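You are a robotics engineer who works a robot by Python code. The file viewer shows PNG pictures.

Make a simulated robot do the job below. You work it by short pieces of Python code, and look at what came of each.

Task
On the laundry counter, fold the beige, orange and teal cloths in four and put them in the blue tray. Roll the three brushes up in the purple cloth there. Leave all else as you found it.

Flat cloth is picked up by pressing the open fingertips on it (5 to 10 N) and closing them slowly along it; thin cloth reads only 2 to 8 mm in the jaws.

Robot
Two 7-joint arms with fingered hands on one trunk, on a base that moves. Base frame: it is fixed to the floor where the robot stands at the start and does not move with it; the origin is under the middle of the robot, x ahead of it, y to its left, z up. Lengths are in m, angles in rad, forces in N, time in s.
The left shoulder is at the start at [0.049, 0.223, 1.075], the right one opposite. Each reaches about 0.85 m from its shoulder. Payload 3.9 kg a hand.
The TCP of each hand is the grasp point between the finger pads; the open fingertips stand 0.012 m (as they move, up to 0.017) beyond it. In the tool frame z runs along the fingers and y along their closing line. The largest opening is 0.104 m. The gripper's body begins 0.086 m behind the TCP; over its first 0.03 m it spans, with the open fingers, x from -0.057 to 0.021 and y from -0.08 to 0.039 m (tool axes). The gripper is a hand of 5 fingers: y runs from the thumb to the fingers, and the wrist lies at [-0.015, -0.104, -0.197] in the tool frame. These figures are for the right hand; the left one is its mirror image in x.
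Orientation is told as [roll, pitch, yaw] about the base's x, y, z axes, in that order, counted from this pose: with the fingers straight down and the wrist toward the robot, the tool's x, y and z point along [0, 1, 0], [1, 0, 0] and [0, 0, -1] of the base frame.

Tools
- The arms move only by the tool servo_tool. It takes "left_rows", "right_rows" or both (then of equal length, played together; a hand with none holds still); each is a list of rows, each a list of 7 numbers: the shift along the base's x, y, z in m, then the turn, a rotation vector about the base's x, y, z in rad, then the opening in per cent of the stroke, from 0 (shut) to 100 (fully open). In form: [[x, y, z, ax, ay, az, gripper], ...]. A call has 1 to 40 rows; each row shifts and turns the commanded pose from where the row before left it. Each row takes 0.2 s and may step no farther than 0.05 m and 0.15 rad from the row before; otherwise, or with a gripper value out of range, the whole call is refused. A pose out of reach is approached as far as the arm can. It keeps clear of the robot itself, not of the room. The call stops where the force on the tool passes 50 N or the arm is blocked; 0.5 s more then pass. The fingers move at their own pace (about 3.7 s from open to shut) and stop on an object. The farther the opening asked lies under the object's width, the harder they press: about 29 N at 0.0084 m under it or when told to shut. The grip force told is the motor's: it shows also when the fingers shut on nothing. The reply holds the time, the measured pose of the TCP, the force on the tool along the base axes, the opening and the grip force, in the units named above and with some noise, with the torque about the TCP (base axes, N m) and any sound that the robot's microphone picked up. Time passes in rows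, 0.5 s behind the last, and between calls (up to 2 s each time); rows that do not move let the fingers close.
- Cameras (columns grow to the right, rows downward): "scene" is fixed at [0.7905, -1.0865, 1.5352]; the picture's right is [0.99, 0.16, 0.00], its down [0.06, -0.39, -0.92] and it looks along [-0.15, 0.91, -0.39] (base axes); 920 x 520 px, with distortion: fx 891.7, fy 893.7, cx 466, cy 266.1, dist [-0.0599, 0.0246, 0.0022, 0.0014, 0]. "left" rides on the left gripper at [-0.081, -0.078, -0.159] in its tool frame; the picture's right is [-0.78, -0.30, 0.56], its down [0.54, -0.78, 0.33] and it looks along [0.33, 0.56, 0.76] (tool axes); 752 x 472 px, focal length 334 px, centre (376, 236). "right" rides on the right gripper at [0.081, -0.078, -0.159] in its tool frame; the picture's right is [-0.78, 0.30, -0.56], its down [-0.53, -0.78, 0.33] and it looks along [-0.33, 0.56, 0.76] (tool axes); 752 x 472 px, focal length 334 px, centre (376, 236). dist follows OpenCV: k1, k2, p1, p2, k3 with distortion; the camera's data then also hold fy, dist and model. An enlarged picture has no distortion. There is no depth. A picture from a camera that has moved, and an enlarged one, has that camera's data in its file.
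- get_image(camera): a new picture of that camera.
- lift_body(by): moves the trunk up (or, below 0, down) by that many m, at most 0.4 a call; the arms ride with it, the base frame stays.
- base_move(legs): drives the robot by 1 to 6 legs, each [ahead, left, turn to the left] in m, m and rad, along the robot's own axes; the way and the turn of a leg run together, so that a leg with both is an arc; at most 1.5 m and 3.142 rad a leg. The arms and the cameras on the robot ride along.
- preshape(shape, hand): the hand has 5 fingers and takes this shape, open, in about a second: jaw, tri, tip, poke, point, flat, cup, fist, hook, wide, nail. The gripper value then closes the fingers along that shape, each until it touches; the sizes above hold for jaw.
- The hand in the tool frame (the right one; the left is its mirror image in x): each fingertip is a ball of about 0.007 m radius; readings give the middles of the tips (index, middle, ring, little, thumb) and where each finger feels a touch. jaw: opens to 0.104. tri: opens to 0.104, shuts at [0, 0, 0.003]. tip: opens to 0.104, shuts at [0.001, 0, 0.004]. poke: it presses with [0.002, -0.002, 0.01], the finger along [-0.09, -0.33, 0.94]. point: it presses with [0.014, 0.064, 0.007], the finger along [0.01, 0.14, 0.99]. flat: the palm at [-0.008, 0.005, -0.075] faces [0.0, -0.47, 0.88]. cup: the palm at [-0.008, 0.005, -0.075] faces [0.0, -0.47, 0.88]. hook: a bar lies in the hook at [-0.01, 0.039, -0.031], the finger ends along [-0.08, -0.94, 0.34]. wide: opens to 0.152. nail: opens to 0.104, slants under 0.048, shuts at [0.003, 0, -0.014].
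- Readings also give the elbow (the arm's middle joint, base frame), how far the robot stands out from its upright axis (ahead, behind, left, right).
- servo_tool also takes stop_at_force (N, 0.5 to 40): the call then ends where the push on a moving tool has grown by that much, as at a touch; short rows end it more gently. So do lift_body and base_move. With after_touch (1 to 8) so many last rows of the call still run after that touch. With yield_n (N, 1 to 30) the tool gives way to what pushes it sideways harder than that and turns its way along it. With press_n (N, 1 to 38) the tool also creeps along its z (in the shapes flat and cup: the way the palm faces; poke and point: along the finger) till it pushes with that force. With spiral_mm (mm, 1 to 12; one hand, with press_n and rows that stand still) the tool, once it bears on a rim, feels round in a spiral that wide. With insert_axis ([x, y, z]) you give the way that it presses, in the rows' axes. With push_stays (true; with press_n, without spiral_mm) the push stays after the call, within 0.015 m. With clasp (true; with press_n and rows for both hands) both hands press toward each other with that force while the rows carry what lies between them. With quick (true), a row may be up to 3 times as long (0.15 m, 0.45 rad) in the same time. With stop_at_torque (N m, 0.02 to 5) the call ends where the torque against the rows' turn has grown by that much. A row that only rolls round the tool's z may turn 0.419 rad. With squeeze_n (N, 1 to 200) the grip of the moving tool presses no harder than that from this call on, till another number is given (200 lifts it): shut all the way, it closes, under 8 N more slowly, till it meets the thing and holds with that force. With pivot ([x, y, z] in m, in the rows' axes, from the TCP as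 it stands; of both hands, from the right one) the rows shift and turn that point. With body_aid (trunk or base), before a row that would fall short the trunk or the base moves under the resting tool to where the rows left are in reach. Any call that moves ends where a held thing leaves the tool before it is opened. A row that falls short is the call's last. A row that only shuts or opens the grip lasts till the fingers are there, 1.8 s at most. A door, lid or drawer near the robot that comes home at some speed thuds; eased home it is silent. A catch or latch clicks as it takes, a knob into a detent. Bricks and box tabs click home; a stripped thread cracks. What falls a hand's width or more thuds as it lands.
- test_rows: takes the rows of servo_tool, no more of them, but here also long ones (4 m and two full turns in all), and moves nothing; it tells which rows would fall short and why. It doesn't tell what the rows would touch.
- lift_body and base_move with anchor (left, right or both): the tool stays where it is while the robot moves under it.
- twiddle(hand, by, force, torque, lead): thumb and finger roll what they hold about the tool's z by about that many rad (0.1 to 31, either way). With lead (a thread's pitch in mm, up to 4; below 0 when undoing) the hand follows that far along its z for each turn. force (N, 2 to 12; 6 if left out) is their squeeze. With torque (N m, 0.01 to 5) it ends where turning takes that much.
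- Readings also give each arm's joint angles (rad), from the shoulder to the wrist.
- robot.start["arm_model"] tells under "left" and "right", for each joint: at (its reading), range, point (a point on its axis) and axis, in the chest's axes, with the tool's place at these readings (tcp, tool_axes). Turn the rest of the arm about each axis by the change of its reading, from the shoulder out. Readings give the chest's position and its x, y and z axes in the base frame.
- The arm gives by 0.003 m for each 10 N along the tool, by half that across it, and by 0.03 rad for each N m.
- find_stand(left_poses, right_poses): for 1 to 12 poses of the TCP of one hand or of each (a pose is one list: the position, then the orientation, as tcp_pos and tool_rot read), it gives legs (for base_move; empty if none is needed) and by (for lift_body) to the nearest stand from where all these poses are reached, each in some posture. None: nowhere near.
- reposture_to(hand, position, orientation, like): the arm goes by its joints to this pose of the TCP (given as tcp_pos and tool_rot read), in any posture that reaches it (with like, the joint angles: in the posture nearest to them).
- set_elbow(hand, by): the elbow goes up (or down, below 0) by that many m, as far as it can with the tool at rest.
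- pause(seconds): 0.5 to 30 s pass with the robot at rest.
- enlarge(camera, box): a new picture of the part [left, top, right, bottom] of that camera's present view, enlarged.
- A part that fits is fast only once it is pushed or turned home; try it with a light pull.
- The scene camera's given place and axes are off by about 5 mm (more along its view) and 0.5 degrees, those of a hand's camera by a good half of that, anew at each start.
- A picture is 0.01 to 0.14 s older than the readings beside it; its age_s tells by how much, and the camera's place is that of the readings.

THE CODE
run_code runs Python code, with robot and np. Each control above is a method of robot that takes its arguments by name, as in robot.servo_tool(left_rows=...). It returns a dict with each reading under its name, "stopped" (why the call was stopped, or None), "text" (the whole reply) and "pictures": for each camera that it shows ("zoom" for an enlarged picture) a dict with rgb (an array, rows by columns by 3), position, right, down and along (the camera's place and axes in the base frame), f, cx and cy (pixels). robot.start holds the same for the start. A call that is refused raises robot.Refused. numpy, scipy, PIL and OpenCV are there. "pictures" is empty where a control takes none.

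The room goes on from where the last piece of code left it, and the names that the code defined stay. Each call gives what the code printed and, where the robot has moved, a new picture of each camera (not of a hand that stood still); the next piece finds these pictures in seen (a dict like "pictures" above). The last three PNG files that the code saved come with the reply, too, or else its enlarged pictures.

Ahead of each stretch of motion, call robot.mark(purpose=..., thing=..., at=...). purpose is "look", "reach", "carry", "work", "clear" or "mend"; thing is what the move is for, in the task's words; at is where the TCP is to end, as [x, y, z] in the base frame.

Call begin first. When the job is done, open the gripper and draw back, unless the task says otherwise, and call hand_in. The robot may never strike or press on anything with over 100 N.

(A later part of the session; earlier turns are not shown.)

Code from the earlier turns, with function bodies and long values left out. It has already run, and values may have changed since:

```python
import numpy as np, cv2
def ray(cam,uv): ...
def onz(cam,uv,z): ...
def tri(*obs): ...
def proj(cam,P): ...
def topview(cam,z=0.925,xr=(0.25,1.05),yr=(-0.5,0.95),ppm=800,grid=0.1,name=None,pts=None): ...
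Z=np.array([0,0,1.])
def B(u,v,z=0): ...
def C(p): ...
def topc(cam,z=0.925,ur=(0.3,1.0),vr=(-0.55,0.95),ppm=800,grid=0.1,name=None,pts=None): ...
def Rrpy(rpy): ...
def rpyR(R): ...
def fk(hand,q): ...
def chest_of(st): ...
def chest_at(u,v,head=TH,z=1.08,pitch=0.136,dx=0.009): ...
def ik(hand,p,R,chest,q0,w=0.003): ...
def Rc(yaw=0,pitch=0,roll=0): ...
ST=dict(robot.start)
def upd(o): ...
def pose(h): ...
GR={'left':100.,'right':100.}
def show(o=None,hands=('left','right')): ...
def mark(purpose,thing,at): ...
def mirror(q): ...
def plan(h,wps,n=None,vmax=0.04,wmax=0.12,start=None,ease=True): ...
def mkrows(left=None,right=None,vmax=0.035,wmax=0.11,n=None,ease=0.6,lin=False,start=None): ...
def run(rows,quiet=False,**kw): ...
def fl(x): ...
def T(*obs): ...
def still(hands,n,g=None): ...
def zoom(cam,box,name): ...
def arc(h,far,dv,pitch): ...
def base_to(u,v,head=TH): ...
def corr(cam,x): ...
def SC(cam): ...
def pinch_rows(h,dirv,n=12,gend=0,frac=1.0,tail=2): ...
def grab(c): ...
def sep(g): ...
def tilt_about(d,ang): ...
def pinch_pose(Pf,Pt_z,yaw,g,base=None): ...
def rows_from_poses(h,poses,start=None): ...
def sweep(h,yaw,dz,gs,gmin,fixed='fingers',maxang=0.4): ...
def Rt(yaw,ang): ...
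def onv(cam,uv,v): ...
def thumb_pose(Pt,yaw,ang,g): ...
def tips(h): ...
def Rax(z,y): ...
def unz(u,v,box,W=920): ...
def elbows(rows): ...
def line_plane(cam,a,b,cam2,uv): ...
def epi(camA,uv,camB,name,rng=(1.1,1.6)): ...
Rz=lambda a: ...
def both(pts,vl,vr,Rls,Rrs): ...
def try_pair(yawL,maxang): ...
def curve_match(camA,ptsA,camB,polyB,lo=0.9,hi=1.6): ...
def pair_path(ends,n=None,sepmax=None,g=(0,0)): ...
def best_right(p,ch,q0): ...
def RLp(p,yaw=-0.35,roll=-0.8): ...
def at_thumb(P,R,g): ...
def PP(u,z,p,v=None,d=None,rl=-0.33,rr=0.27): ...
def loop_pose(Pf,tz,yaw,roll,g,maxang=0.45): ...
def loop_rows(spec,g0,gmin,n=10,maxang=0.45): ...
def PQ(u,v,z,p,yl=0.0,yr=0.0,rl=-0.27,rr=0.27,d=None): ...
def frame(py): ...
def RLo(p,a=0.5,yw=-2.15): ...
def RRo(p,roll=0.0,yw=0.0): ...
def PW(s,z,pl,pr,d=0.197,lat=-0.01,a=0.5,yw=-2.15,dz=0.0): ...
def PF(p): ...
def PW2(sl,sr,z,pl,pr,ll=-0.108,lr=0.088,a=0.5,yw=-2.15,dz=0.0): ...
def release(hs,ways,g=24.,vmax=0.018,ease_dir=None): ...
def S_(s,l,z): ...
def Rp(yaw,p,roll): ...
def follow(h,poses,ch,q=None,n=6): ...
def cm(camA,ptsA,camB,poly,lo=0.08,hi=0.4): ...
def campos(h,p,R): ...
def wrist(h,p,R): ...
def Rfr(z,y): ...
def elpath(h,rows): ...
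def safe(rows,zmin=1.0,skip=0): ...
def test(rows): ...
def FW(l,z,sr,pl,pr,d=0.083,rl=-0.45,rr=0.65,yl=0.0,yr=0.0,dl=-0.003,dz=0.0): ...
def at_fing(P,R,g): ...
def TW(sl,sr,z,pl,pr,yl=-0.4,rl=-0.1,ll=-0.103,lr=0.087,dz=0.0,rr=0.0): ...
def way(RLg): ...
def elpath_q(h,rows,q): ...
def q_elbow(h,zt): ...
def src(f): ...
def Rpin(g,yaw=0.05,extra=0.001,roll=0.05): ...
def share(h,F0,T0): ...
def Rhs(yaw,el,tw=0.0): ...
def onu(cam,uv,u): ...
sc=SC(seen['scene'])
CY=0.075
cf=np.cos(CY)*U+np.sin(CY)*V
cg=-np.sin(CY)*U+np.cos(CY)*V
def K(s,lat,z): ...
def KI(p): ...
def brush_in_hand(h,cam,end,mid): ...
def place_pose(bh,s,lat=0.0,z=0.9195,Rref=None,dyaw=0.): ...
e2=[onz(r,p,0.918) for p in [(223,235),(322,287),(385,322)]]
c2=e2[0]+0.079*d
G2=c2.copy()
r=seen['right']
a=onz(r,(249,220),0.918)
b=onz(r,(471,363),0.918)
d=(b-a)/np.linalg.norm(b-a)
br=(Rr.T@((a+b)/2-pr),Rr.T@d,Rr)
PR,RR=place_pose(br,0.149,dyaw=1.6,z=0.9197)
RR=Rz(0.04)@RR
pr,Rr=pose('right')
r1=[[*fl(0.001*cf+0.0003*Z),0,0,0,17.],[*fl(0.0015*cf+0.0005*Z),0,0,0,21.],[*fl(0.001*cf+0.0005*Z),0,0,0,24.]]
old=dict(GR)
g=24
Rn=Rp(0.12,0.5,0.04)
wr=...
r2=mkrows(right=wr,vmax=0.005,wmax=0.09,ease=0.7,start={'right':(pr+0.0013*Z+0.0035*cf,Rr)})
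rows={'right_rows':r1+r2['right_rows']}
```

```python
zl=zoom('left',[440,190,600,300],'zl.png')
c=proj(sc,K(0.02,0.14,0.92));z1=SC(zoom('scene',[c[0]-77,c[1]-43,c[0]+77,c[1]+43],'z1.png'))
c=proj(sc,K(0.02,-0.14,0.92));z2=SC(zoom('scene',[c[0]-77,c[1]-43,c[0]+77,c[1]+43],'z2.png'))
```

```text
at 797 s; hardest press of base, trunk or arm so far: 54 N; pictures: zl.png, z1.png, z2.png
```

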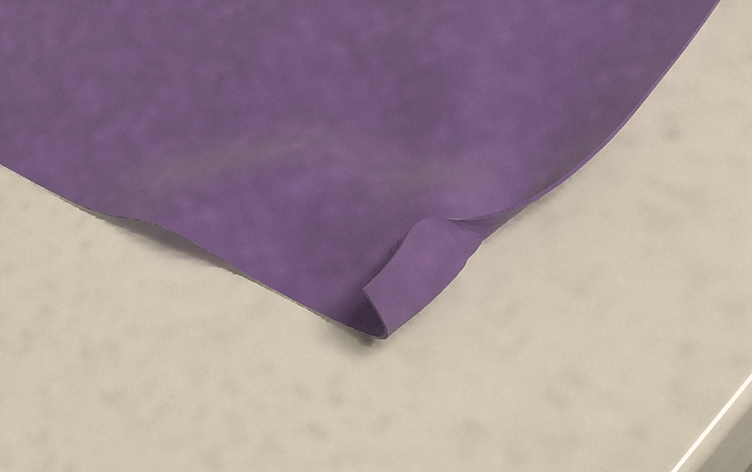

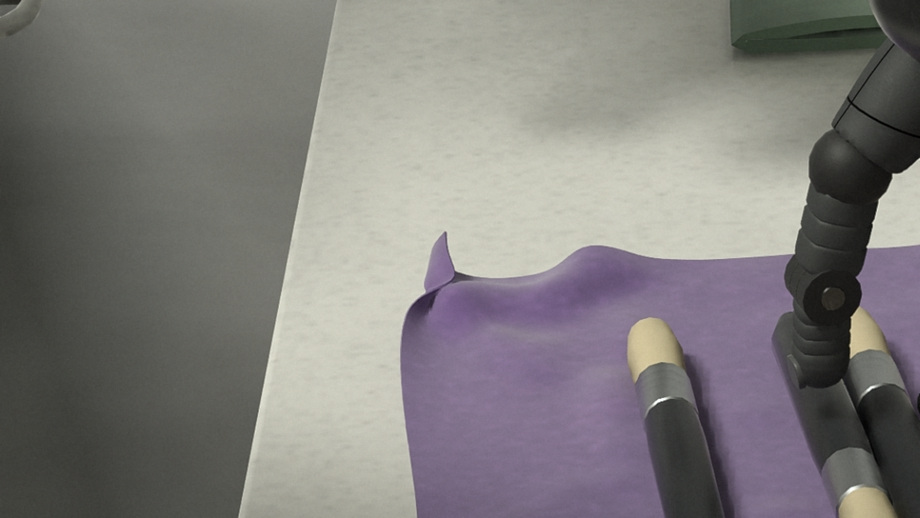

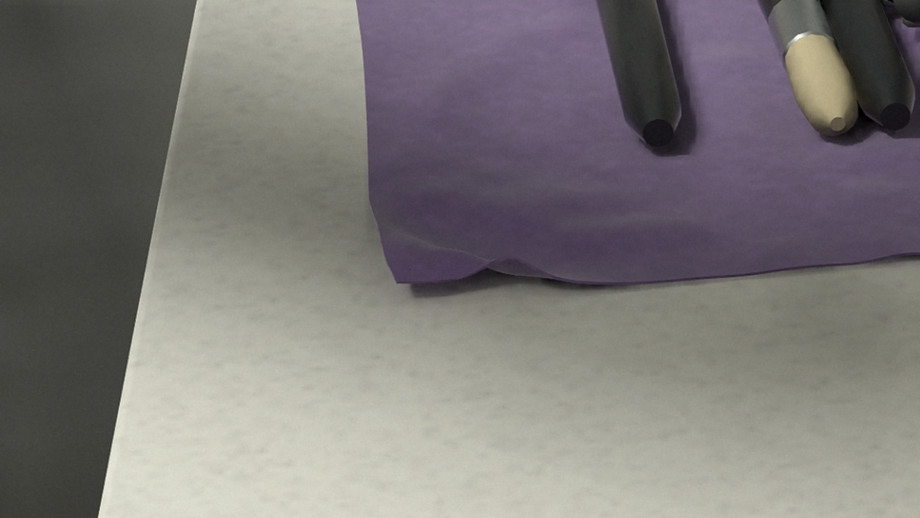

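```python
p,e=tri((zl,(363,288)),(z1,(445,232)));print('tip',np.round(KI(p),4),e)
print(np.round([KI(B(*q[:3])) for q in curve_match(z1,[(453,268),(450,283),(425,293),(408,310),(401,345),(405,420)],zl,[(363,288),(395,250),(420,220),(450,218),(480,218),(540,192),(610,137),(720,0)],lo=1.2,hi=1.7)],4))
for px in [(386,338),(483,240),(610,137),(720,0),(215,258),(0,165)]: print(px,np.round(KI(onz(zl,px,0.912)),4))
print('right corner',[np.round(KI(onz(z2,px,0.912)),4) for px in [(398,283),(371,200),(357,0),(600,284),(480,265)]])
r=seen['right']
print('A',[np.round(KI(onz(r,p,0.919)),4) for p in [(177,309),(413,423)]],'B',np.round(KI(onz(r,(230,246),0.919)),4),'C',np.round(KI(onz(r,(245,222),0.919)),4))
print('far corner',np.round(KI(onz(r,(588,225),0.912)),4),'near edge',[np.round(KI(onz(r,p,0.912)),4) for p in [(100,427),(232,470)]])
```

```text
tip [0.0154 0.1419 0.9283] [0.0001, 0.0001]
[[ 0.0167  0.1291  0.922 ]
 [ 0.0153  0.1242  0.92  ]
 [ 0.0079  0.1187  0.92  ]
 [ 0.0033  0.1101  0.919 ]
 [-0.      0.0933  0.915 ]
 [-0.0002  0.0642  0.906 ]]
(386, 338) [0.014 0.144 0.912]
(483, 240) [0.0096 0.1213 0.912 ]
(610, 137) [0.0017 0.0962 0.912 ]
(720, 0) [-0.0008  0.067   0.912 ]
(215, 258) [0.0489 0.1449 0.912 ]
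(0, 165) [0.1027 0.1477 0.912 ]
right corner [array([ 0.0033, -0.1326,  0.912 ]), array([-0.0013, -0.0878,  0.912 ]), array([0.0001, 0.0297, 0.912 ]), array([ 0.0516, -0.142 ,  0.912 ]), array([ 0.0235, -0.127 ,  0.912 ])]
A [array([0.069 , 0.0844, 0.919 ]), array([ 0.0742, -0.0784,  0.919 ])] B [0.1105 0.0816 0.919 ] C [0.1256 0.0827 0.919 ]
far corner [ 0.2737 -0.1337  0.912 ] near edge [array([-0.002 ,  0.0809,  0.912 ]), array([0.0018, 0.008 , 0.912 ])]
at 797 s; hardest press of base, trunk or arm so far: 54 N; pictures: none, as the robot has not moved
```

```python
pr,Rr=pose('right')
gR=38;RgR=Rp(CY+0.3,-0.025,0.05);TR=K(0.010,-0.128,0.9215)
gL=32;RgL=Rp(CY-0.15,0.0,-0.05);TL=K(-0.007,0.134,0.9205)
wr=[(pr+0.012*cf+0.012*Z,Rr,26),(pr+0.005*cf+0.04*Z-0.03*cg,Rp(0.2,0.35,0.04),30),at_thumb(TR+0.035*Z+0.01*cf+0.01*cg,RgR,gR),at_thumb(TR+0.012*Z,RgR,gR)]
wl=[(K(0.03,0.20,0.995),Rp(-0.35,-0.08,-0.05),38),(K(0.022,0.16,0.975),Rp(-0.2,-0.04,-0.05),34),at_thumb(TL+0.035*Z,RgL,gL),at_thumb(TL+0.02*Z,RgL,gL)]
rows=mkrows(left=wl,right=wr,vmax=0.02,wmax=0.1,ease=0.8)
mark('reach','purple cloth',at_thumb(TR,RgR,gR)[0])
if safe(rows,1.06):
    o=run(rows)
    for h in ('left','right'): print(np.round([KI(B(*t)) for t in tips(h)],4))
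```

```text
13 rows: every row is in reach
left_rows lowest elbow 1.161 end [0.44 0.48 1.16]
right_rows lowest elbow 1.215 end [ 0.1  -0.3   1.12]
t 800.2 stopped: None []
left uvz [0.4077 0.1761 0.9438] rpy [-0.05 -0.   -0.08] F [-0.9 -0.8  0.6] w 0.0348 g 0.0 elb [0.44 0.48 1.16] q [ 1.73  0.08 -1.61  2.19  1.01 -1.74  2.02]
right uvz [ 0.4468 -0.0726  0.9371] rpy [ 0.05 -0.02  0.37] F [-1.   1.2 -0.1] w 0.0394 g 0.1 elb [ 0.1  -0.3   1.12] q [ 2.18  1.69 -2.09  2.32  1.38 -0.97  0.34]
  >> left joints allow a turn about the tool's z of: [4.712, -1.222] | right joints allow a turn about the tool's z of: [2.269, -3.491] | hardest press of base, trunk or arm so far: 54 N | stops so far: 3
[[ 0.039   0.1208  0.9398]
 [ 0.0417  0.1367  0.941 ]
 [ 0.0438  0.1555  0.9418]
 [ 0.0485  0.1689  0.9536]
 [-0.0085  0.1338  0.9401]]
[[ 0.0598 -0.1061  0.9333]
 [ 0.0644 -0.1233  0.9334]
 [ 0.07   -0.1395  0.935 ]
 [ 0.0757 -0.1551  0.9474]
 [ 0.01   -0.1279  0.9342]]
at 800 s; hardest press of base, trunk or arm so far: 54 N; pictures: scene, right, left
```

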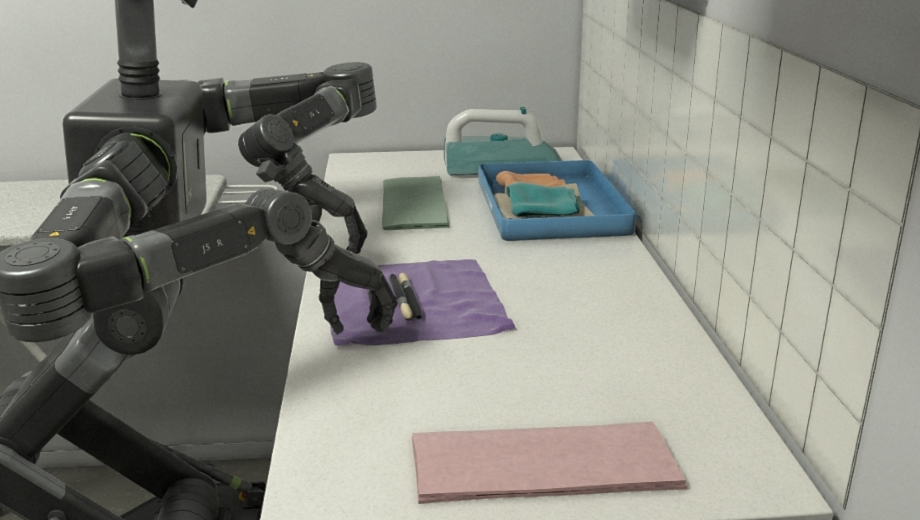

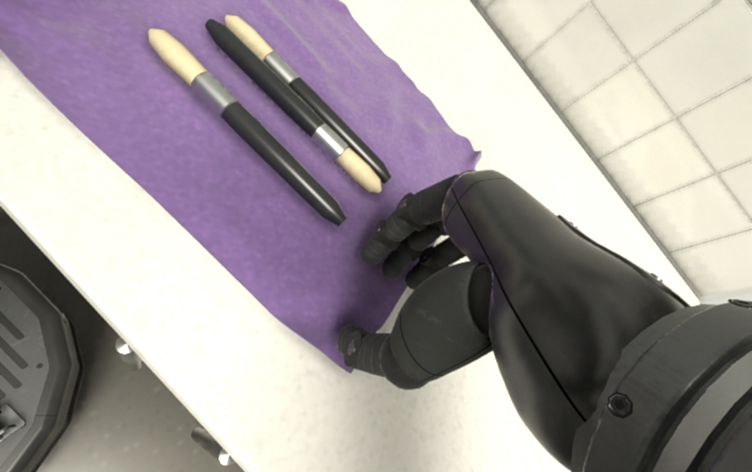

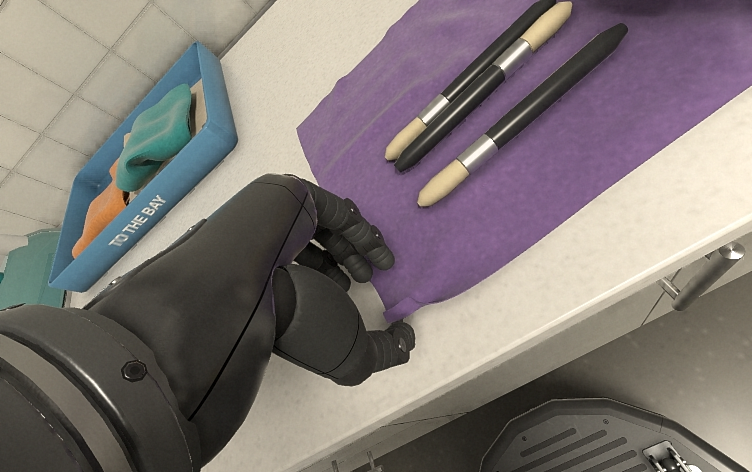

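```python
r=seen['right'];l=seen['left']
print('right corner',[np.round(KI(onz(r,p,0.913)),4) for p in [(351,371),(278,319),(380,330),(408,290)]])
print('left wall',[np.round(KI(onz(l,p,0.913)),4) for p in [(388,322),(415,310)]])
F0={h:np.array(ST[h+'_force']) for h in ('left','right')};T0={h:np.array(ST[h+'_wrist_torque']) for h in ('left','right')}
RgR=Rp(CY+0.3,-0.055,0.05);TR=K(0.009,-0.126,0.9215)
RgL=Rp(CY-0.15,0.0,-0.03);TL=K(-0.006,0.133,0.9215)
rows=mkrows(left=[at_thumb(TL,RgL,gL)],right=[at_thumb(TR,RgR,gR)],n=4,ease=0.7)
o=run(rows,quiet=True)
o=run({'left_rows':[[0,0,0,0,0,0,float(gL)]]*4,'right_rows':[[0,0,0,0,0,0,float(gR)]]*4},press_n=6)
for h in ('left','right'):
    share(h,F0[h],T0[h]);print(np.round([KI(B(*t)) for t in tips(h)],4))
```

```text
right corner [array([ 0.006 , -0.1433,  0.913 ]), array([-0.0011, -0.0915,  0.913 ]), array([ 0.0383, -0.1446,  0.913 ]), array([ 0.0768, -0.1459,  0.913 ])]
left wall [array([0.0151, 0.1453, 0.913 ]), array([0.0104, 0.1254, 0.913 ])]
t 802.9 stopped: None [('left_touch', [None, None, None, None, [-0.0041, -0.0282, 0.0127]])]
left uvz [0.4098 0.1758 0.9222] rpy [-0.03 -0.01 -0.08] F [ 0.  -0.3  7.9] w 0.0336 g 0.1 elb [0.44 0.48 1.15] q [ 1.69  0.07 -1.67  2.17  0.96 -1.73  2.02]
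right uvz [ 0.4448 -0.0701  0.9235] rpy [ 0.05 -0.05  0.38] F [-1.1  0.4  6.3] w 0.038 g 0.1 elb [ 0.09 -0.3   1.11] q [ 2.14  1.71 -2.11  2.33  1.33 -0.9   0.33]
  >> left_mean force: [-0.38, -0.78, 4.73] | left_touch: [-, -, -, -, [-0.0041, -0.0282, 0.0127]] | right_mean force: [-1.39, 0.26, 4.86] | left joints allow a turn about the tool's z of: [4.712, -1.222] | right joints allow a turn about the tool's z of: [2.269, -3.491] | hardest press of base, trunk or arm so far: 54 N | stops so far: 3
dF [1.  0.5 7.3] centre of load x,y 0.0072 0.0028 touch [None, None, None, None, [-0.0041, -0.0282, 0.0127]]
[[ 0.041   0.1205  0.9182]
 [ 0.0425  0.1359  0.9178]
 [ 0.0458  0.1551  0.9208]
 [ 0.0505  0.1684  0.9329]
 [-0.0064  0.1335  0.9184]]
dF [-0.1 -0.8  6.4] centre of load x,y 0.0069 -0.0265 touch [[0.0059, 0.0087, 0.0044], [-0.0109, 0.01, 0.0042], [-0.0284, 0.0078, 0.0035], None, [0.0004, -0.0067, 0.0031]]
[[ 0.0578 -0.103   0.9205]
 [ 0.0628 -0.1201  0.9205]
 [ 0.0685 -0.1363  0.9222]
 [ 0.0741 -0.1519  0.9347]
 [ 0.0084 -0.1256  0.9198]]
at 803 s; hardest press of base, trunk or arm so far: 54 N; pictures: scene, right, left
```

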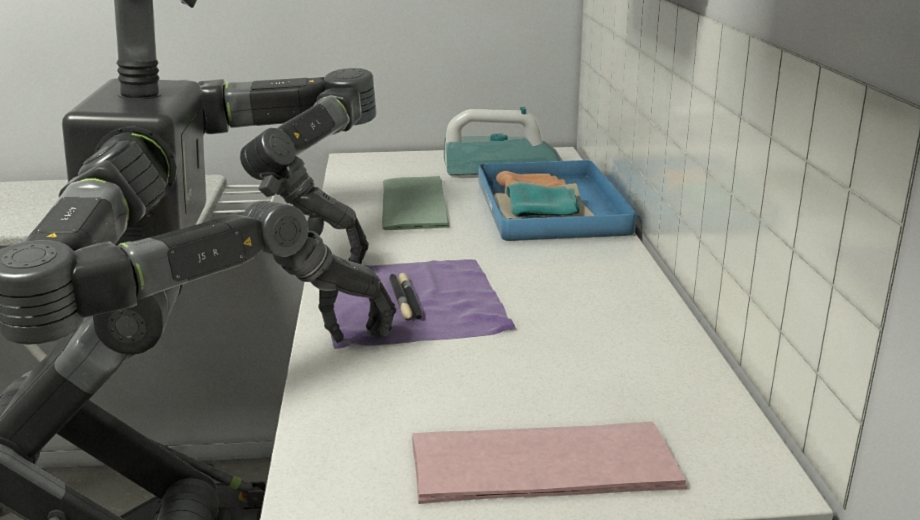

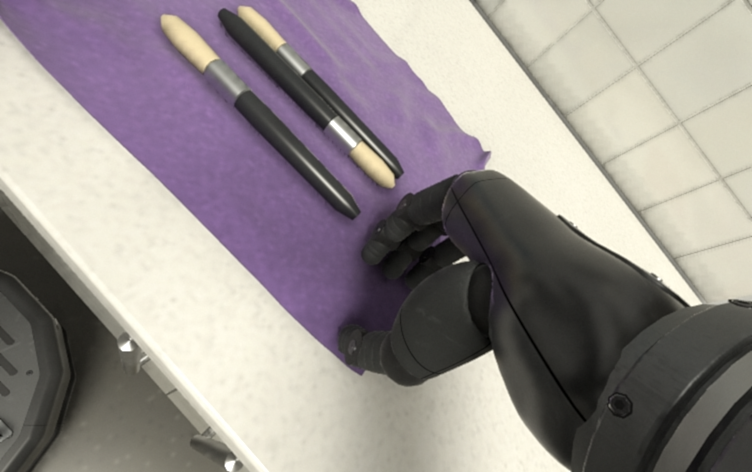

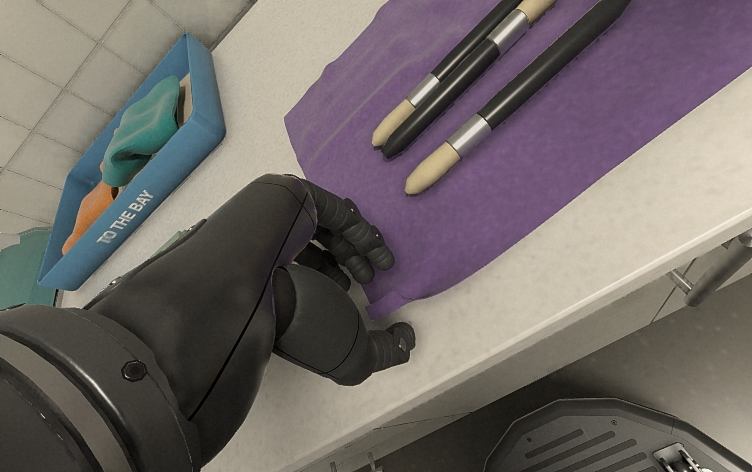

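```python
def hdir(h):
    p,R=pose(h);d=R[:,1].copy();d[2]=0;d/=np.linalg.norm(d);return d,np.cross(Z,d)
dR,axR=hdir('right');dL,axL=hdir('left')
A=np.array(pinch_rows('right',dR,n=6,gend=20,frac=0.7,tail=0)['right_rows']);A[2:,3:6]+=-0.008*axR;A[1:,2]-=0.0002
Bq=np.array(pinch_rows('left',dL,n=6,gend=16,frac=0.9,tail=0)['left_rows']);Bq[2:,3:6]+=-0.008*axL
o=run({'left_rows':Bq.tolist(),'right_rows':A.tolist()},press_n=6,squeeze_n=18)
for h in ('left','right'):
    share(h,F0[h],T0[h]);print(np.round([KI(B(*t)) for t in tips(h)],4))
zl=zoom('left',[310,230,470,370],'zl.png')
c=proj(sc,K(0.04,-0.13,0.92));z2=SC(zoom('scene',[c[0]-77,c[1]-43,c[0]+77,c[1]+43],'z2.png'))
```

```text
t 804.6 stopped: None []
left uvz [0.416  0.1751 0.9206] rpy [-0.03 -0.03 -0.08] F [-0.8 -1.1  5.2] w 0.0132 g 3.8 elb [0.44 0.48 1.15] q [ 1.69  0.06 -1.68  2.16  0.93 -1.73  2.02]
right uvz [ 0.4517 -0.067   0.9199] rpy [ 0.05 -0.09  0.38] F [-0.   1.1  8.7] w 0.0166 g 1.8 elb [ 0.09 -0.3   1.11] q [ 2.12  1.71 -2.13  2.33  1.28 -0.84  0.34]
  >> left joints allow a turn about the tool's z of: [4.712, -1.047] | right joints allow a turn about the tool's z of: [2.269, -3.491] | hardest press of base, trunk or arm so far: 54 N | stops so far: 3
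dF [ 0.1 -0.3  4.6] centre of load x,y 0.0018 0.0218 touch [None, None, None, None, [-0.0041, -0.0282, 0.0127]]
[[0.0335 0.1202 0.918 ]
 [0.0361 0.1375 0.9184]
 [0.0372 0.1546 0.9189]
 [0.0412 0.1698 0.9319]
 [0.0197 0.1299 0.9205]]
dF [ 1.  -0.1  8.8] centre of load x,y 0.0053 0.0004 touch [[0.0059, 0.0087, 0.0044], [-0.0109, 0.01, 0.0042], [-0.0284, 0.0078, 0.0035], None, [0.0004, -0.0067, 0.0031]]
[[ 0.0521 -0.1057  0.9186]
 [ 0.0575 -0.1218  0.9188]
 [ 0.0598 -0.1383  0.9192]
 [ 0.065  -0.1526  0.9315]
 [ 0.0364 -0.1168  0.9197]]
at 805 s; hardest press of base, trunk or arm so far: 54 N; pictures: scene, right, left, zl.png, z2.png
```

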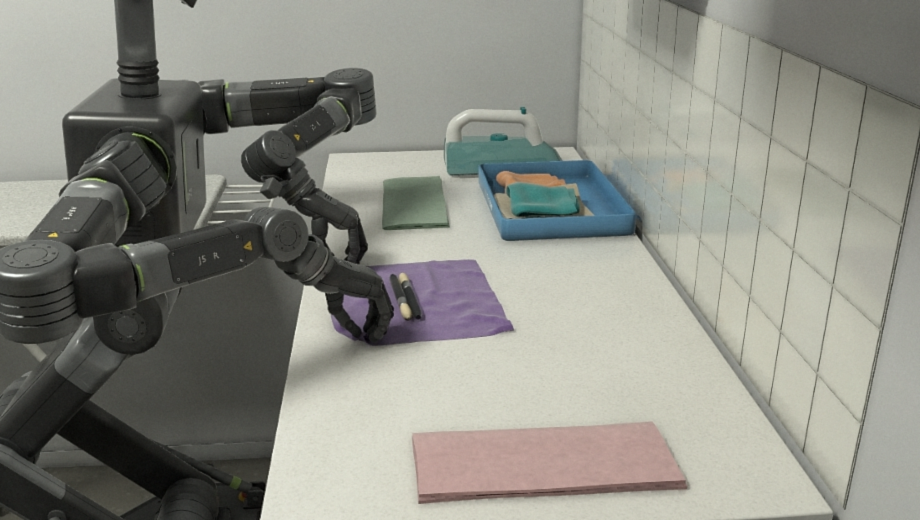

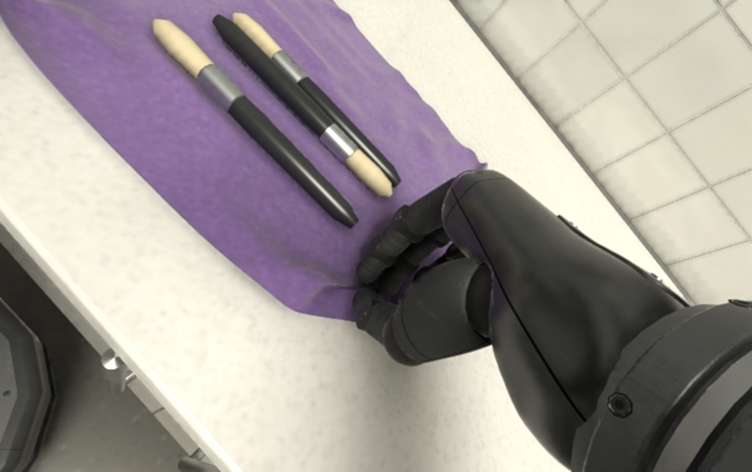

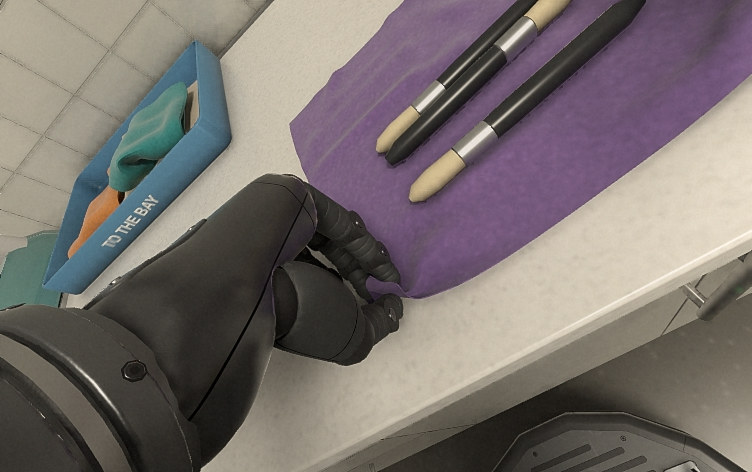

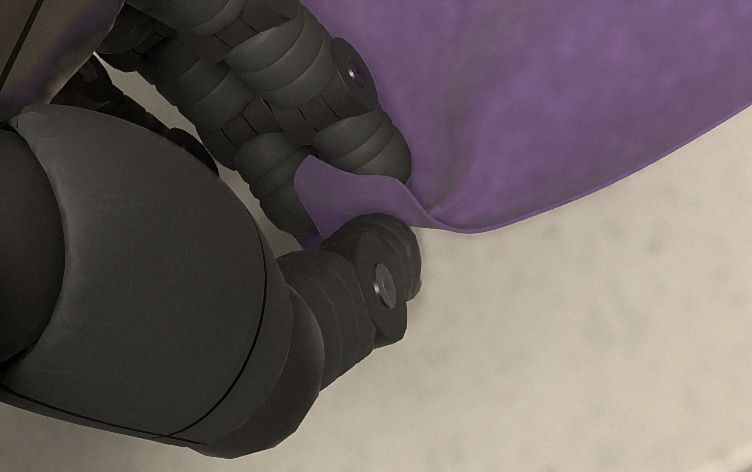

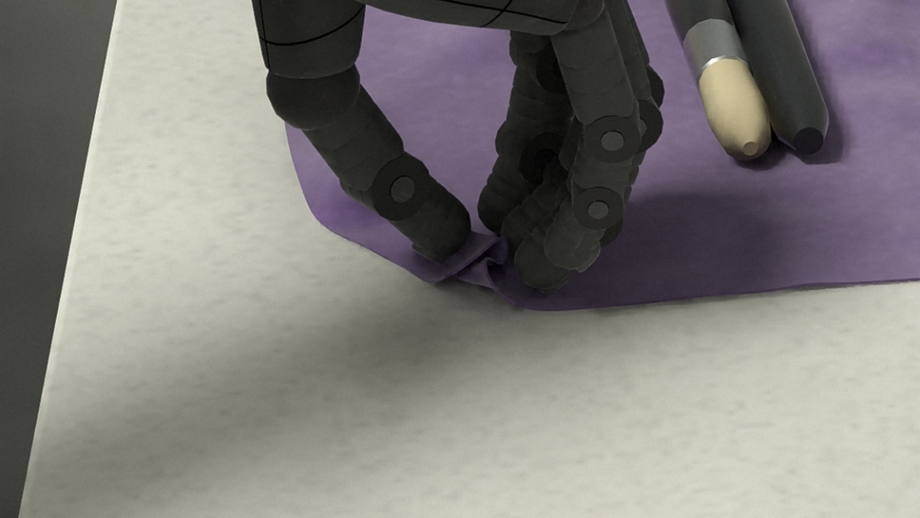

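```python
zr=zoom('right',[290,230,450,370],'zr.png')
c=proj(sc,K(0.045,-0.125,0.92));z2=SC(zoom('scene',[c[0]-40,c[1]-23,c[0]+40,c[1]+23],'z2.png'))
```

```text
at 805 s; hardest press of base, trunk or arm so far: 54 N; pictures: zr.png, z2.png
```

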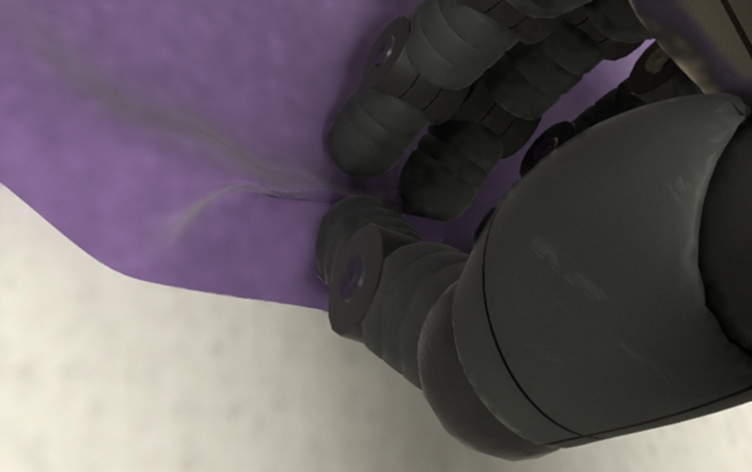

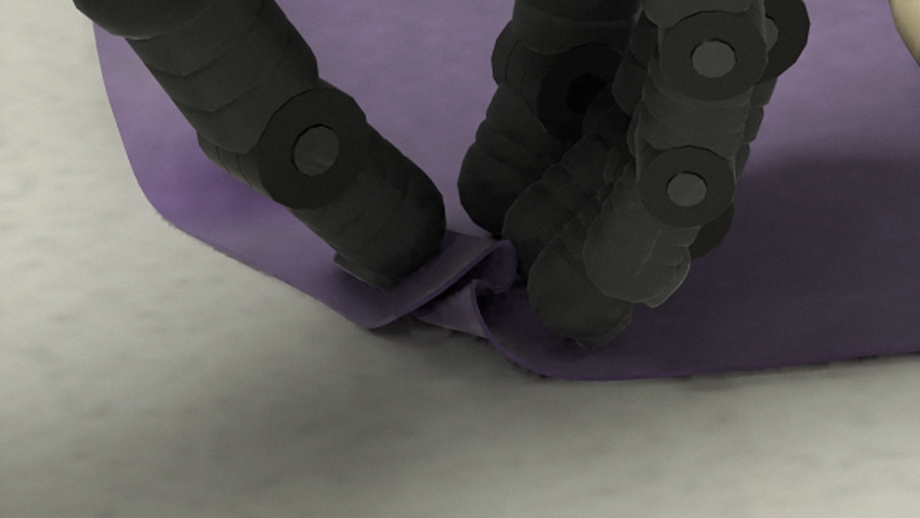

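```python
A=np.array([[*fl(-0.0016*dR),0,0,0,g] for g in (22.,25.,28.,30.)]+[[0,0,0,0,0,0,30.]],float)
A[:4,2]+=0.0003
Bq=np.array([[0,0,0,*(-0.02*axL),10.],[0,0,0,*(-0.02*axL),4.]]+[[0,0,0,0,0,0,0.]]*3,float)
mark('mend','purple cloth',pose('right')[0])
o=run({'left_rows':Bq.tolist(),'right_rows':A.tolist()},press_n=6,squeeze_n=18)
for h in ('left','right'):
    share(h,F0[h],T0[h]);print(np.round([KI(B(*t)) for t in tips(h)],4))
zl=zoom('left',[310,230,470,370],'zl.png')
zr=zoom('right',[290,230,450,370],'zr.png')
c=proj(sc,K(0.04,-0.125,0.92));z2=SC(zoom('scene',[c[0]-40,c[1]-23,c[0]+40,c[1]+23],'z2.png'))
```

```text
t 806.4 stopped: None []
left uvz [0.4164 0.1751 0.9206] rpy [-0.04 -0.08 -0.07] F [-0.9 -0.4  6.6] w 0.0068 g 18.2 elb [0.44 0.47 1.15] q [ 1.7   0.05 -1.7   2.18  0.89 -1.75  2.05]
right uvz [ 0.4467 -0.0687  0.9242] rpy [ 0.04 -0.09  0.39] F [ 2.4  2.7 15.1] w 0.0358 g 0.1 elb [ 0.09 -0.3   1.11] q [ 2.12  1.73 -2.11  2.34  1.31 -0.86  0.32]
  >> left joints allow a turn about the tool's z of: [1.396, -1.047] | right joints allow a turn about the tool's z of: [2.269, -3.491] | hardest press of base, trunk or arm so far: 54 N | stops so far: 3
dF [0.  0.4 6. ] centre of load x,y -0.0078 0.0131 touch [None, None, None, None, [-0.0041, -0.0282, 0.0127]]
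[[0.0332 0.1203 0.9179]
 [0.0327 0.1377 0.9181]
 [0.0339 0.1539 0.9191]
 [0.037  0.1708 0.9319]
 [0.0215 0.1291 0.9199]]
dF [ 3.4  1.5 15.2] centre of load x,y 0.0035 -0.0318 touch [[0.0059, 0.0087, 0.0044], [-0.0109, 0.01, 0.0042], [-0.0284, 0.0078, 0.0035], None, [0.0004, -0.0067, 0.0031]]
[[ 0.0548 -0.1036  0.9229]
 [ 0.0614 -0.1208  0.9221]
 [ 0.0675 -0.1366  0.9254]
 [ 0.0721 -0.1509  0.9363]
 [ 0.0099 -0.1249  0.9197]]
at 806 s; hardest press of base, trunk or arm so far: 54 N; pictures: scene, right, left, zl.png, zr.png, z2.png
```

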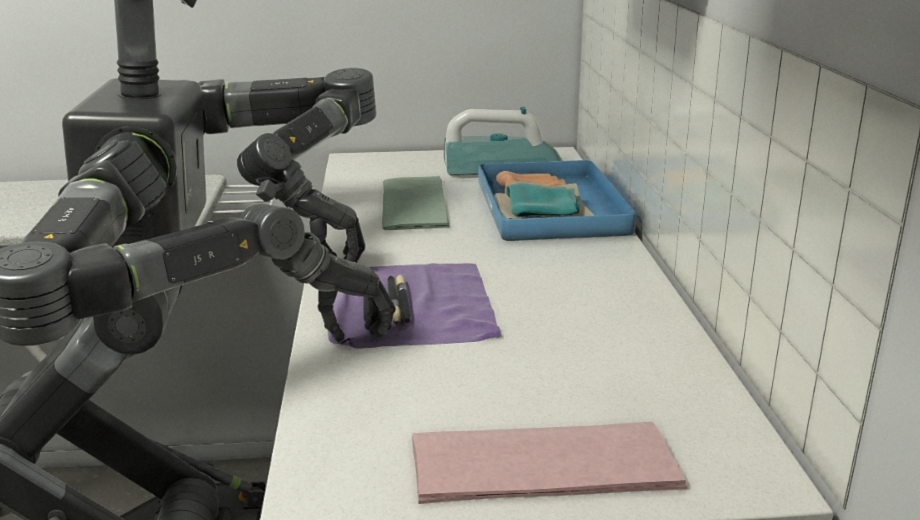

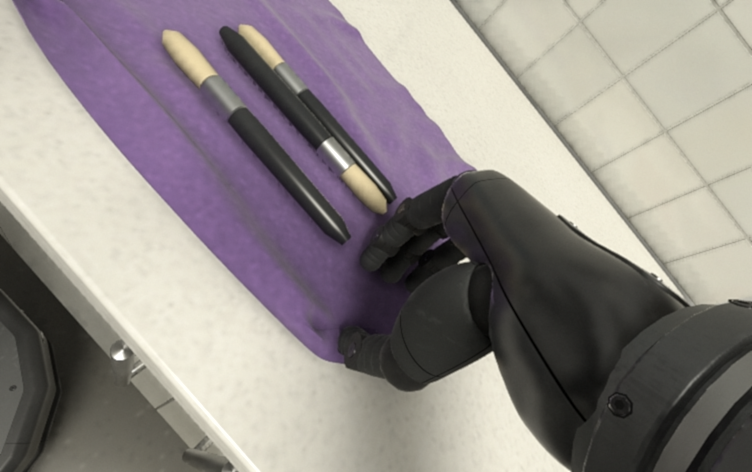

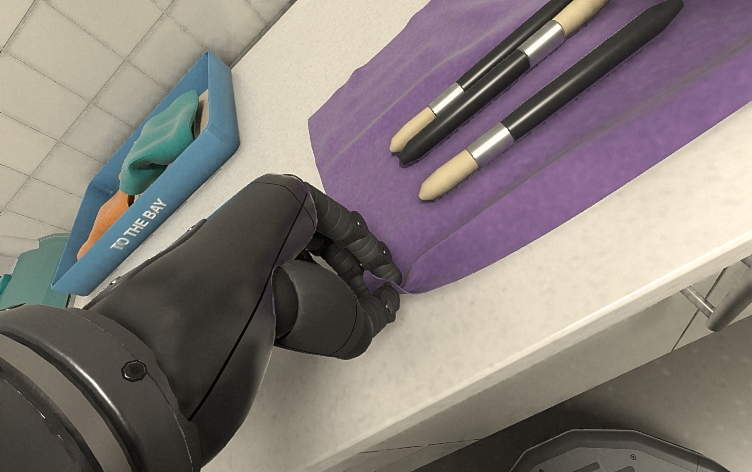

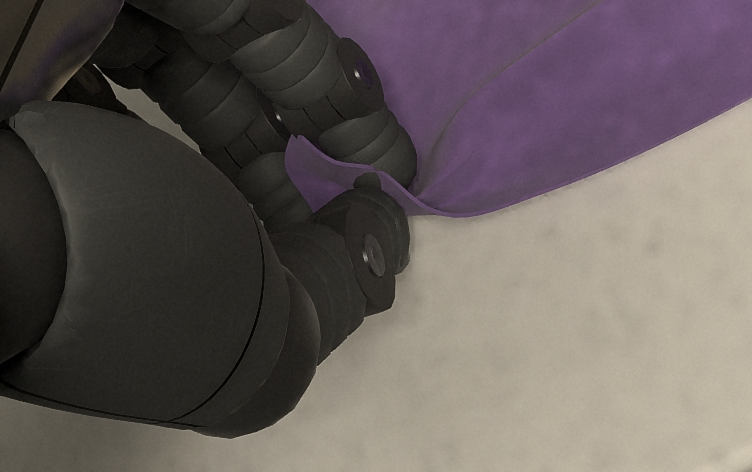

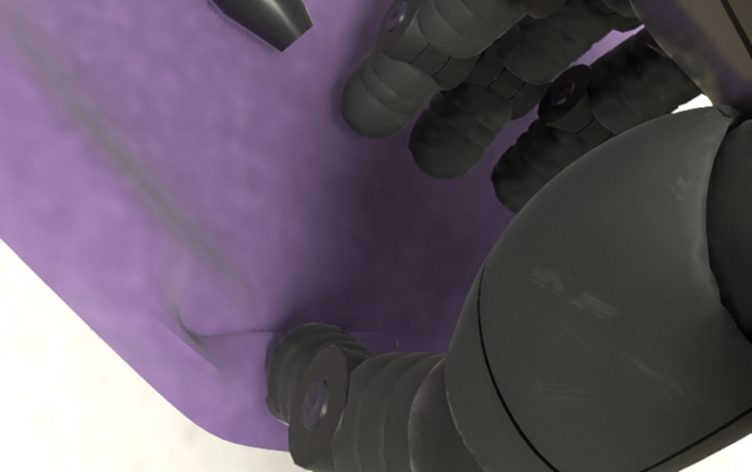

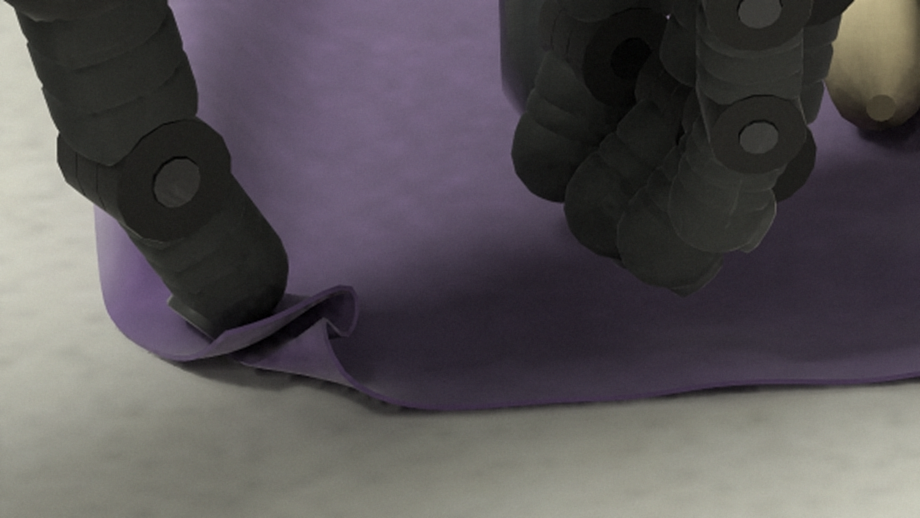

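```python
pr,Rr=pose('right')
rows=mkrows(right=[(pr+0.008*Z,Rr,32),(pr+0.014*Z-0.018*dR,Rp(CY+0.2,-0.04,0.05),34)],vmax=0.008,ease=0.5)
o=run(rows)
print(np.round([KI(B(*t)) for t in tips('right')],4))
zr=zoom('right',[240,220,440,400],'zr.png')
c=proj(sc,K(0.02,-0.12,0.92));z2=SC(zoom('scene',[c[0]-60,c[1]-34,c[0]+60,c[1]+34],'z2.png'))
```

```text
t 808.2 stopped: None []
right uvz [ 0.4286 -0.0776  0.9308] rpy [ 0.06 -0.04  0.27] F [-0.5  0.8 -0.1] w 0.0348 g 0.0 elb [ 0.07 -0.3   1.1 ] q [ 2.12  1.78 -2.05  2.4   1.27 -0.99  0.46]
  >> right joints allow a turn about the tool's z of: [0.349, -3.665] | hardest press of base, trunk or arm so far: 54 N | stops so far: 3
[[ 0.0396 -0.1139  0.928 ]
 [ 0.0427 -0.1301  0.9271]
 [ 0.047  -0.1468  0.9312]
 [ 0.0512 -0.1616  0.941 ]
 [-0.0073 -0.1293  0.9271]]
at 808 s; hardest press of base, trunk or arm so far: 54 N; pictures: scene, right, zr.png, z2.png
```

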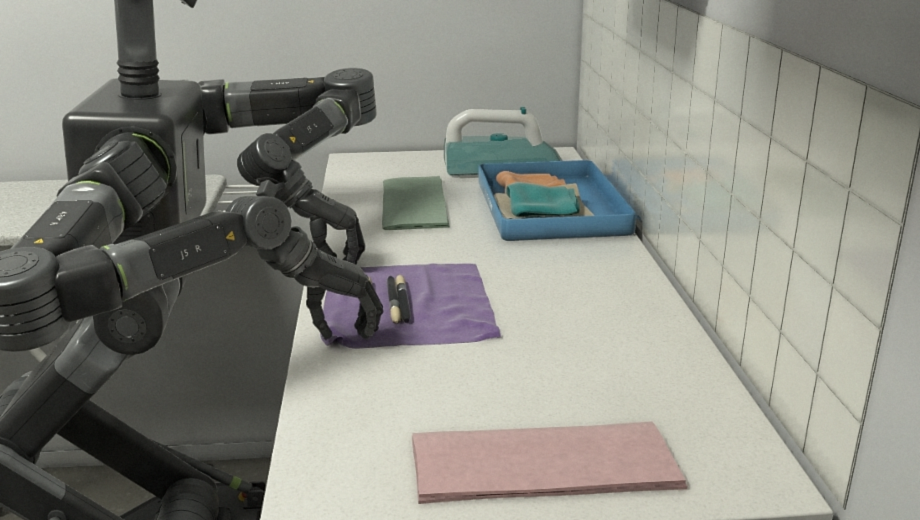

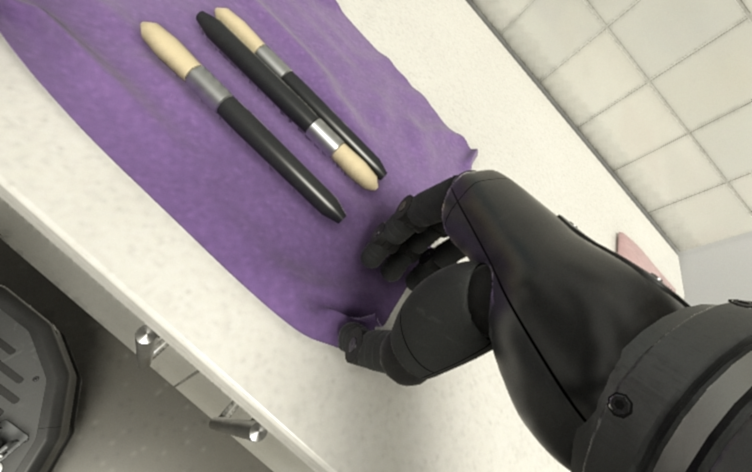

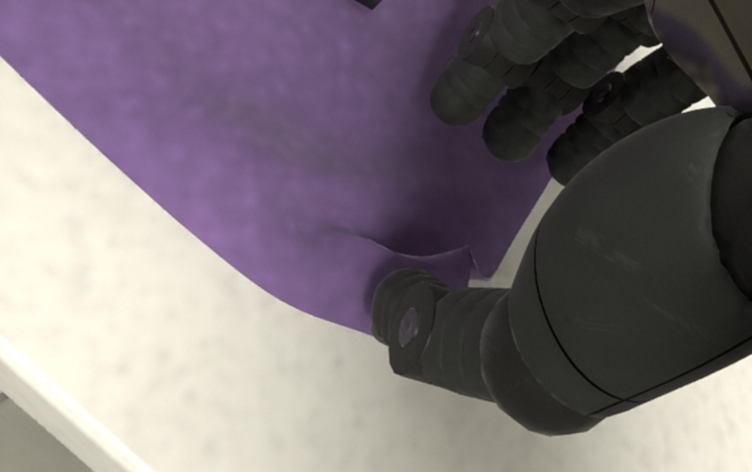

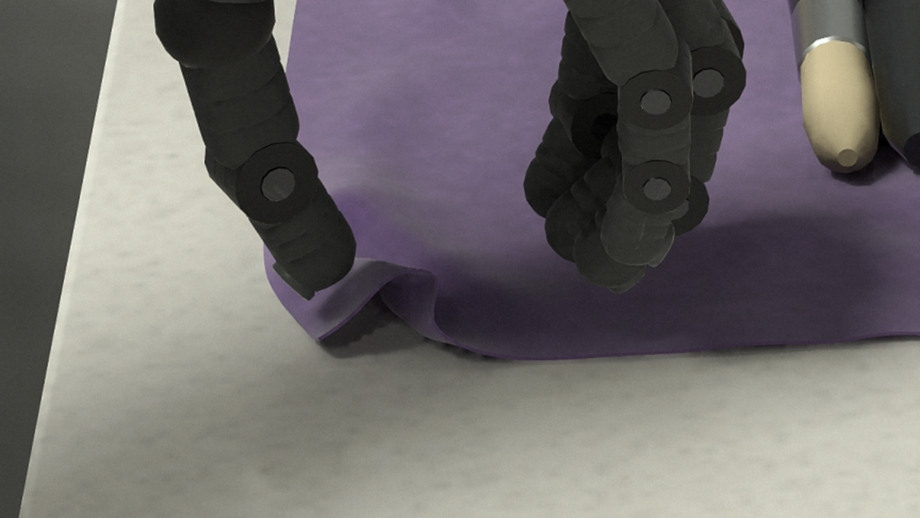

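```python
for a,b in [((468,247),(435,272)),((468,247),(410,268)),((490,277),(436,330))]:
    p,e=tri((zr,a),(z2,b));print(a,b,np.round(KI(p),4),e)
print(np.round([np.r_[KI(B(*q[:3])),q[3]] for q in curve_match(zr,[(345,230),(375,243),(400,254),(425,257),(450,252),(468,247)],z2,[(340,255),(365,258),(400,265),(430,270),(437,280)],lo=0.15,hi=0.25)],4))
print('corner',np.round(KI(onz(z2,(320,342),0.913)),4),'side edge',[np.round(KI(onz(zr,p,0.912)),4) for p in [(520,225),(550,182)]],'near edge',[np.round(KI(onz(zr,p,0.912)),4) for p in [(370,332),(290,305),(150,195),(0,57)]])
r=seen['right']
print('A',[np.round(KI(onz(r,p,0.919)),4) for p in [(142,24),(342,218)]],'B',[np.round(KI(onz(r,p,0.919)),4) for p in [(200,13),(377,188)]],'C',[np.round(KI(onz(r,p,0.919)),4) for p in [(217,10),(383,174)]])
```

```text
(468, 247) (435, 272) [ 0.0143 -0.133   0.9248] [0.0001, 0.0001]
(468, 247) (410, 268) [ 0.0113 -0.1323  0.9267] [0.0017, 0.0017]
(490, 277) (436, 330) [ 0.0144 -0.1436  0.9186] [0.0008, 0.0008]
[[ 0.0028 -0.1095  0.916   0.18  ]
 [ 0.0033 -0.1156  0.919   0.233 ]
 [ 0.004  -0.1206  0.922   0.068 ]
 [ 0.0056 -0.1258  0.924   0.256 ]
 [ 0.0103 -0.1301  0.925   0.243 ]
 [ 0.015  -0.1335  0.924   1.021 ]]
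corner [-0.008  -0.1349  0.913 ] side edge [array([ 0.0357, -0.1474,  0.912 ]), array([ 0.0521, -0.1496,  0.912 ])] near edge [array([-0.0099, -0.1272,  0.912 ]), array([-0.0159, -0.1091,  0.912 ]), array([-0.0157, -0.0725,  0.912 ]), array([-0.0123, -0.0331,  0.912 ])]
A [array([0.0675, 0.0803, 0.919 ]), array([ 0.0567, -0.0832,  0.919 ])] B [array([0.1087, 0.0766, 0.919 ]), array([ 0.0997, -0.0896,  0.919 ])] C [array([0.1229, 0.0752, 0.919 ]), array([ 0.1156, -0.0868,  0.919 ])]
at 808 s; hardest press of base, trunk or arm so far: 54 N; pictures: none, as the robot has not moved
```

```python
g=28;Rg=Rp(CY+0.45,-0.05,0.05);TR=K(-0.009,-0.1345,0.9203)
rows=mkrows(right=[at_thumb(TR+0.004*Z,Rg,g),at_thumb(TR,Rg,g)],n=4,ease=0.5)
rows['right_rows']=[r_[:6]+[float(g)] for r_ in rows['right_rows']]
mark('mend','purple cloth',K(0.006,-0.128,0.923))
o=run(rows,quiet=True)
share('right',F0['right'],T0['right']);print(np.round([KI(B(*t)) for t in tips('right')],4))
dR,axR=hdir('right')
A=np.array(pinch_rows('right',-dR,n=5,gend=12,frac=0.45,tail=0)['right_rows']);A[:,3:6]+=-0.012*axR;A[1:,2]-=0.0003
o=run({'right_rows':A.tolist()+[[0,0,0,0,0,0,0.]]*2},squeeze_n=18)
share('right',F0['right'],T0['right']);print(np.round([KI(B(*t)) for t in tips('right')],4))
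zr=zoom('right',[290,230,450,370],'zr.png')
c=proj(sc,K(0.015,-0.125,0.92));z2=SC(zoom('scene',[c[0]-40,c[1]-23,c[0]+40,c[1]+23],'z2.png'))
```

```text
dF [ 0.6 -0.1  0.4] centre of load x,y 0.1042 -0.1461 touch [[0.0059, 0.0087, 0.0044], [-0.0109, 0.01, 0.0042], [-0.0284, 0.0078, 0.0035], None, [0.0004, -0.0067, 0.0031]]
[[ 0.0272 -0.1094  0.9207]
 [ 0.0349 -0.1247  0.9218]
 [ 0.0418 -0.1397  0.9231]
 [ 0.0506 -0.1536  0.9345]
 [-0.0093 -0.1341  0.9194]]
t 811.7 stopped: None []
right uvz [ 0.4183 -0.0803  0.9227] rpy [ 0.05 -0.11  0.52] F [-0.9  1.4  0. ] w 0.0076 g 17.5 elb [ 0.05 -0.29  1.09] q [ 2.13  1.87 -2.08  2.34  1.51 -0.89 -0.03]
  >> left_mean force: [-1.09, -0.33, 6.53] | right_mean force: [-1.0, 0.91, 0.04] | right joints allow a turn about the tool's z of: [0.524, -3.491] | hardest press of base, trunk or arm so far: 54 N | stops so far: 3
dF [0.1 0.2 0.1] centre of load x,y 0.1654 -0.2219 touch [[0.0059, 0.0087, 0.0044], [-0.0109, 0.01, 0.0042], [-0.0284, 0.0078, 0.0035], None, [0.0004, -0.0067, 0.0031]]
[[ 0.0123 -0.1169  0.9212]
 [ 0.0198 -0.1314  0.9202]
 [ 0.0253 -0.1485  0.9215]
 [ 0.0329 -0.161   0.934 ]
 [ 0.0051 -0.1264  0.9232]]
at 812 s; hardest press of base, trunk or arm so far: 54 N; pictures: scene, right, zr.png, z2.png
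```

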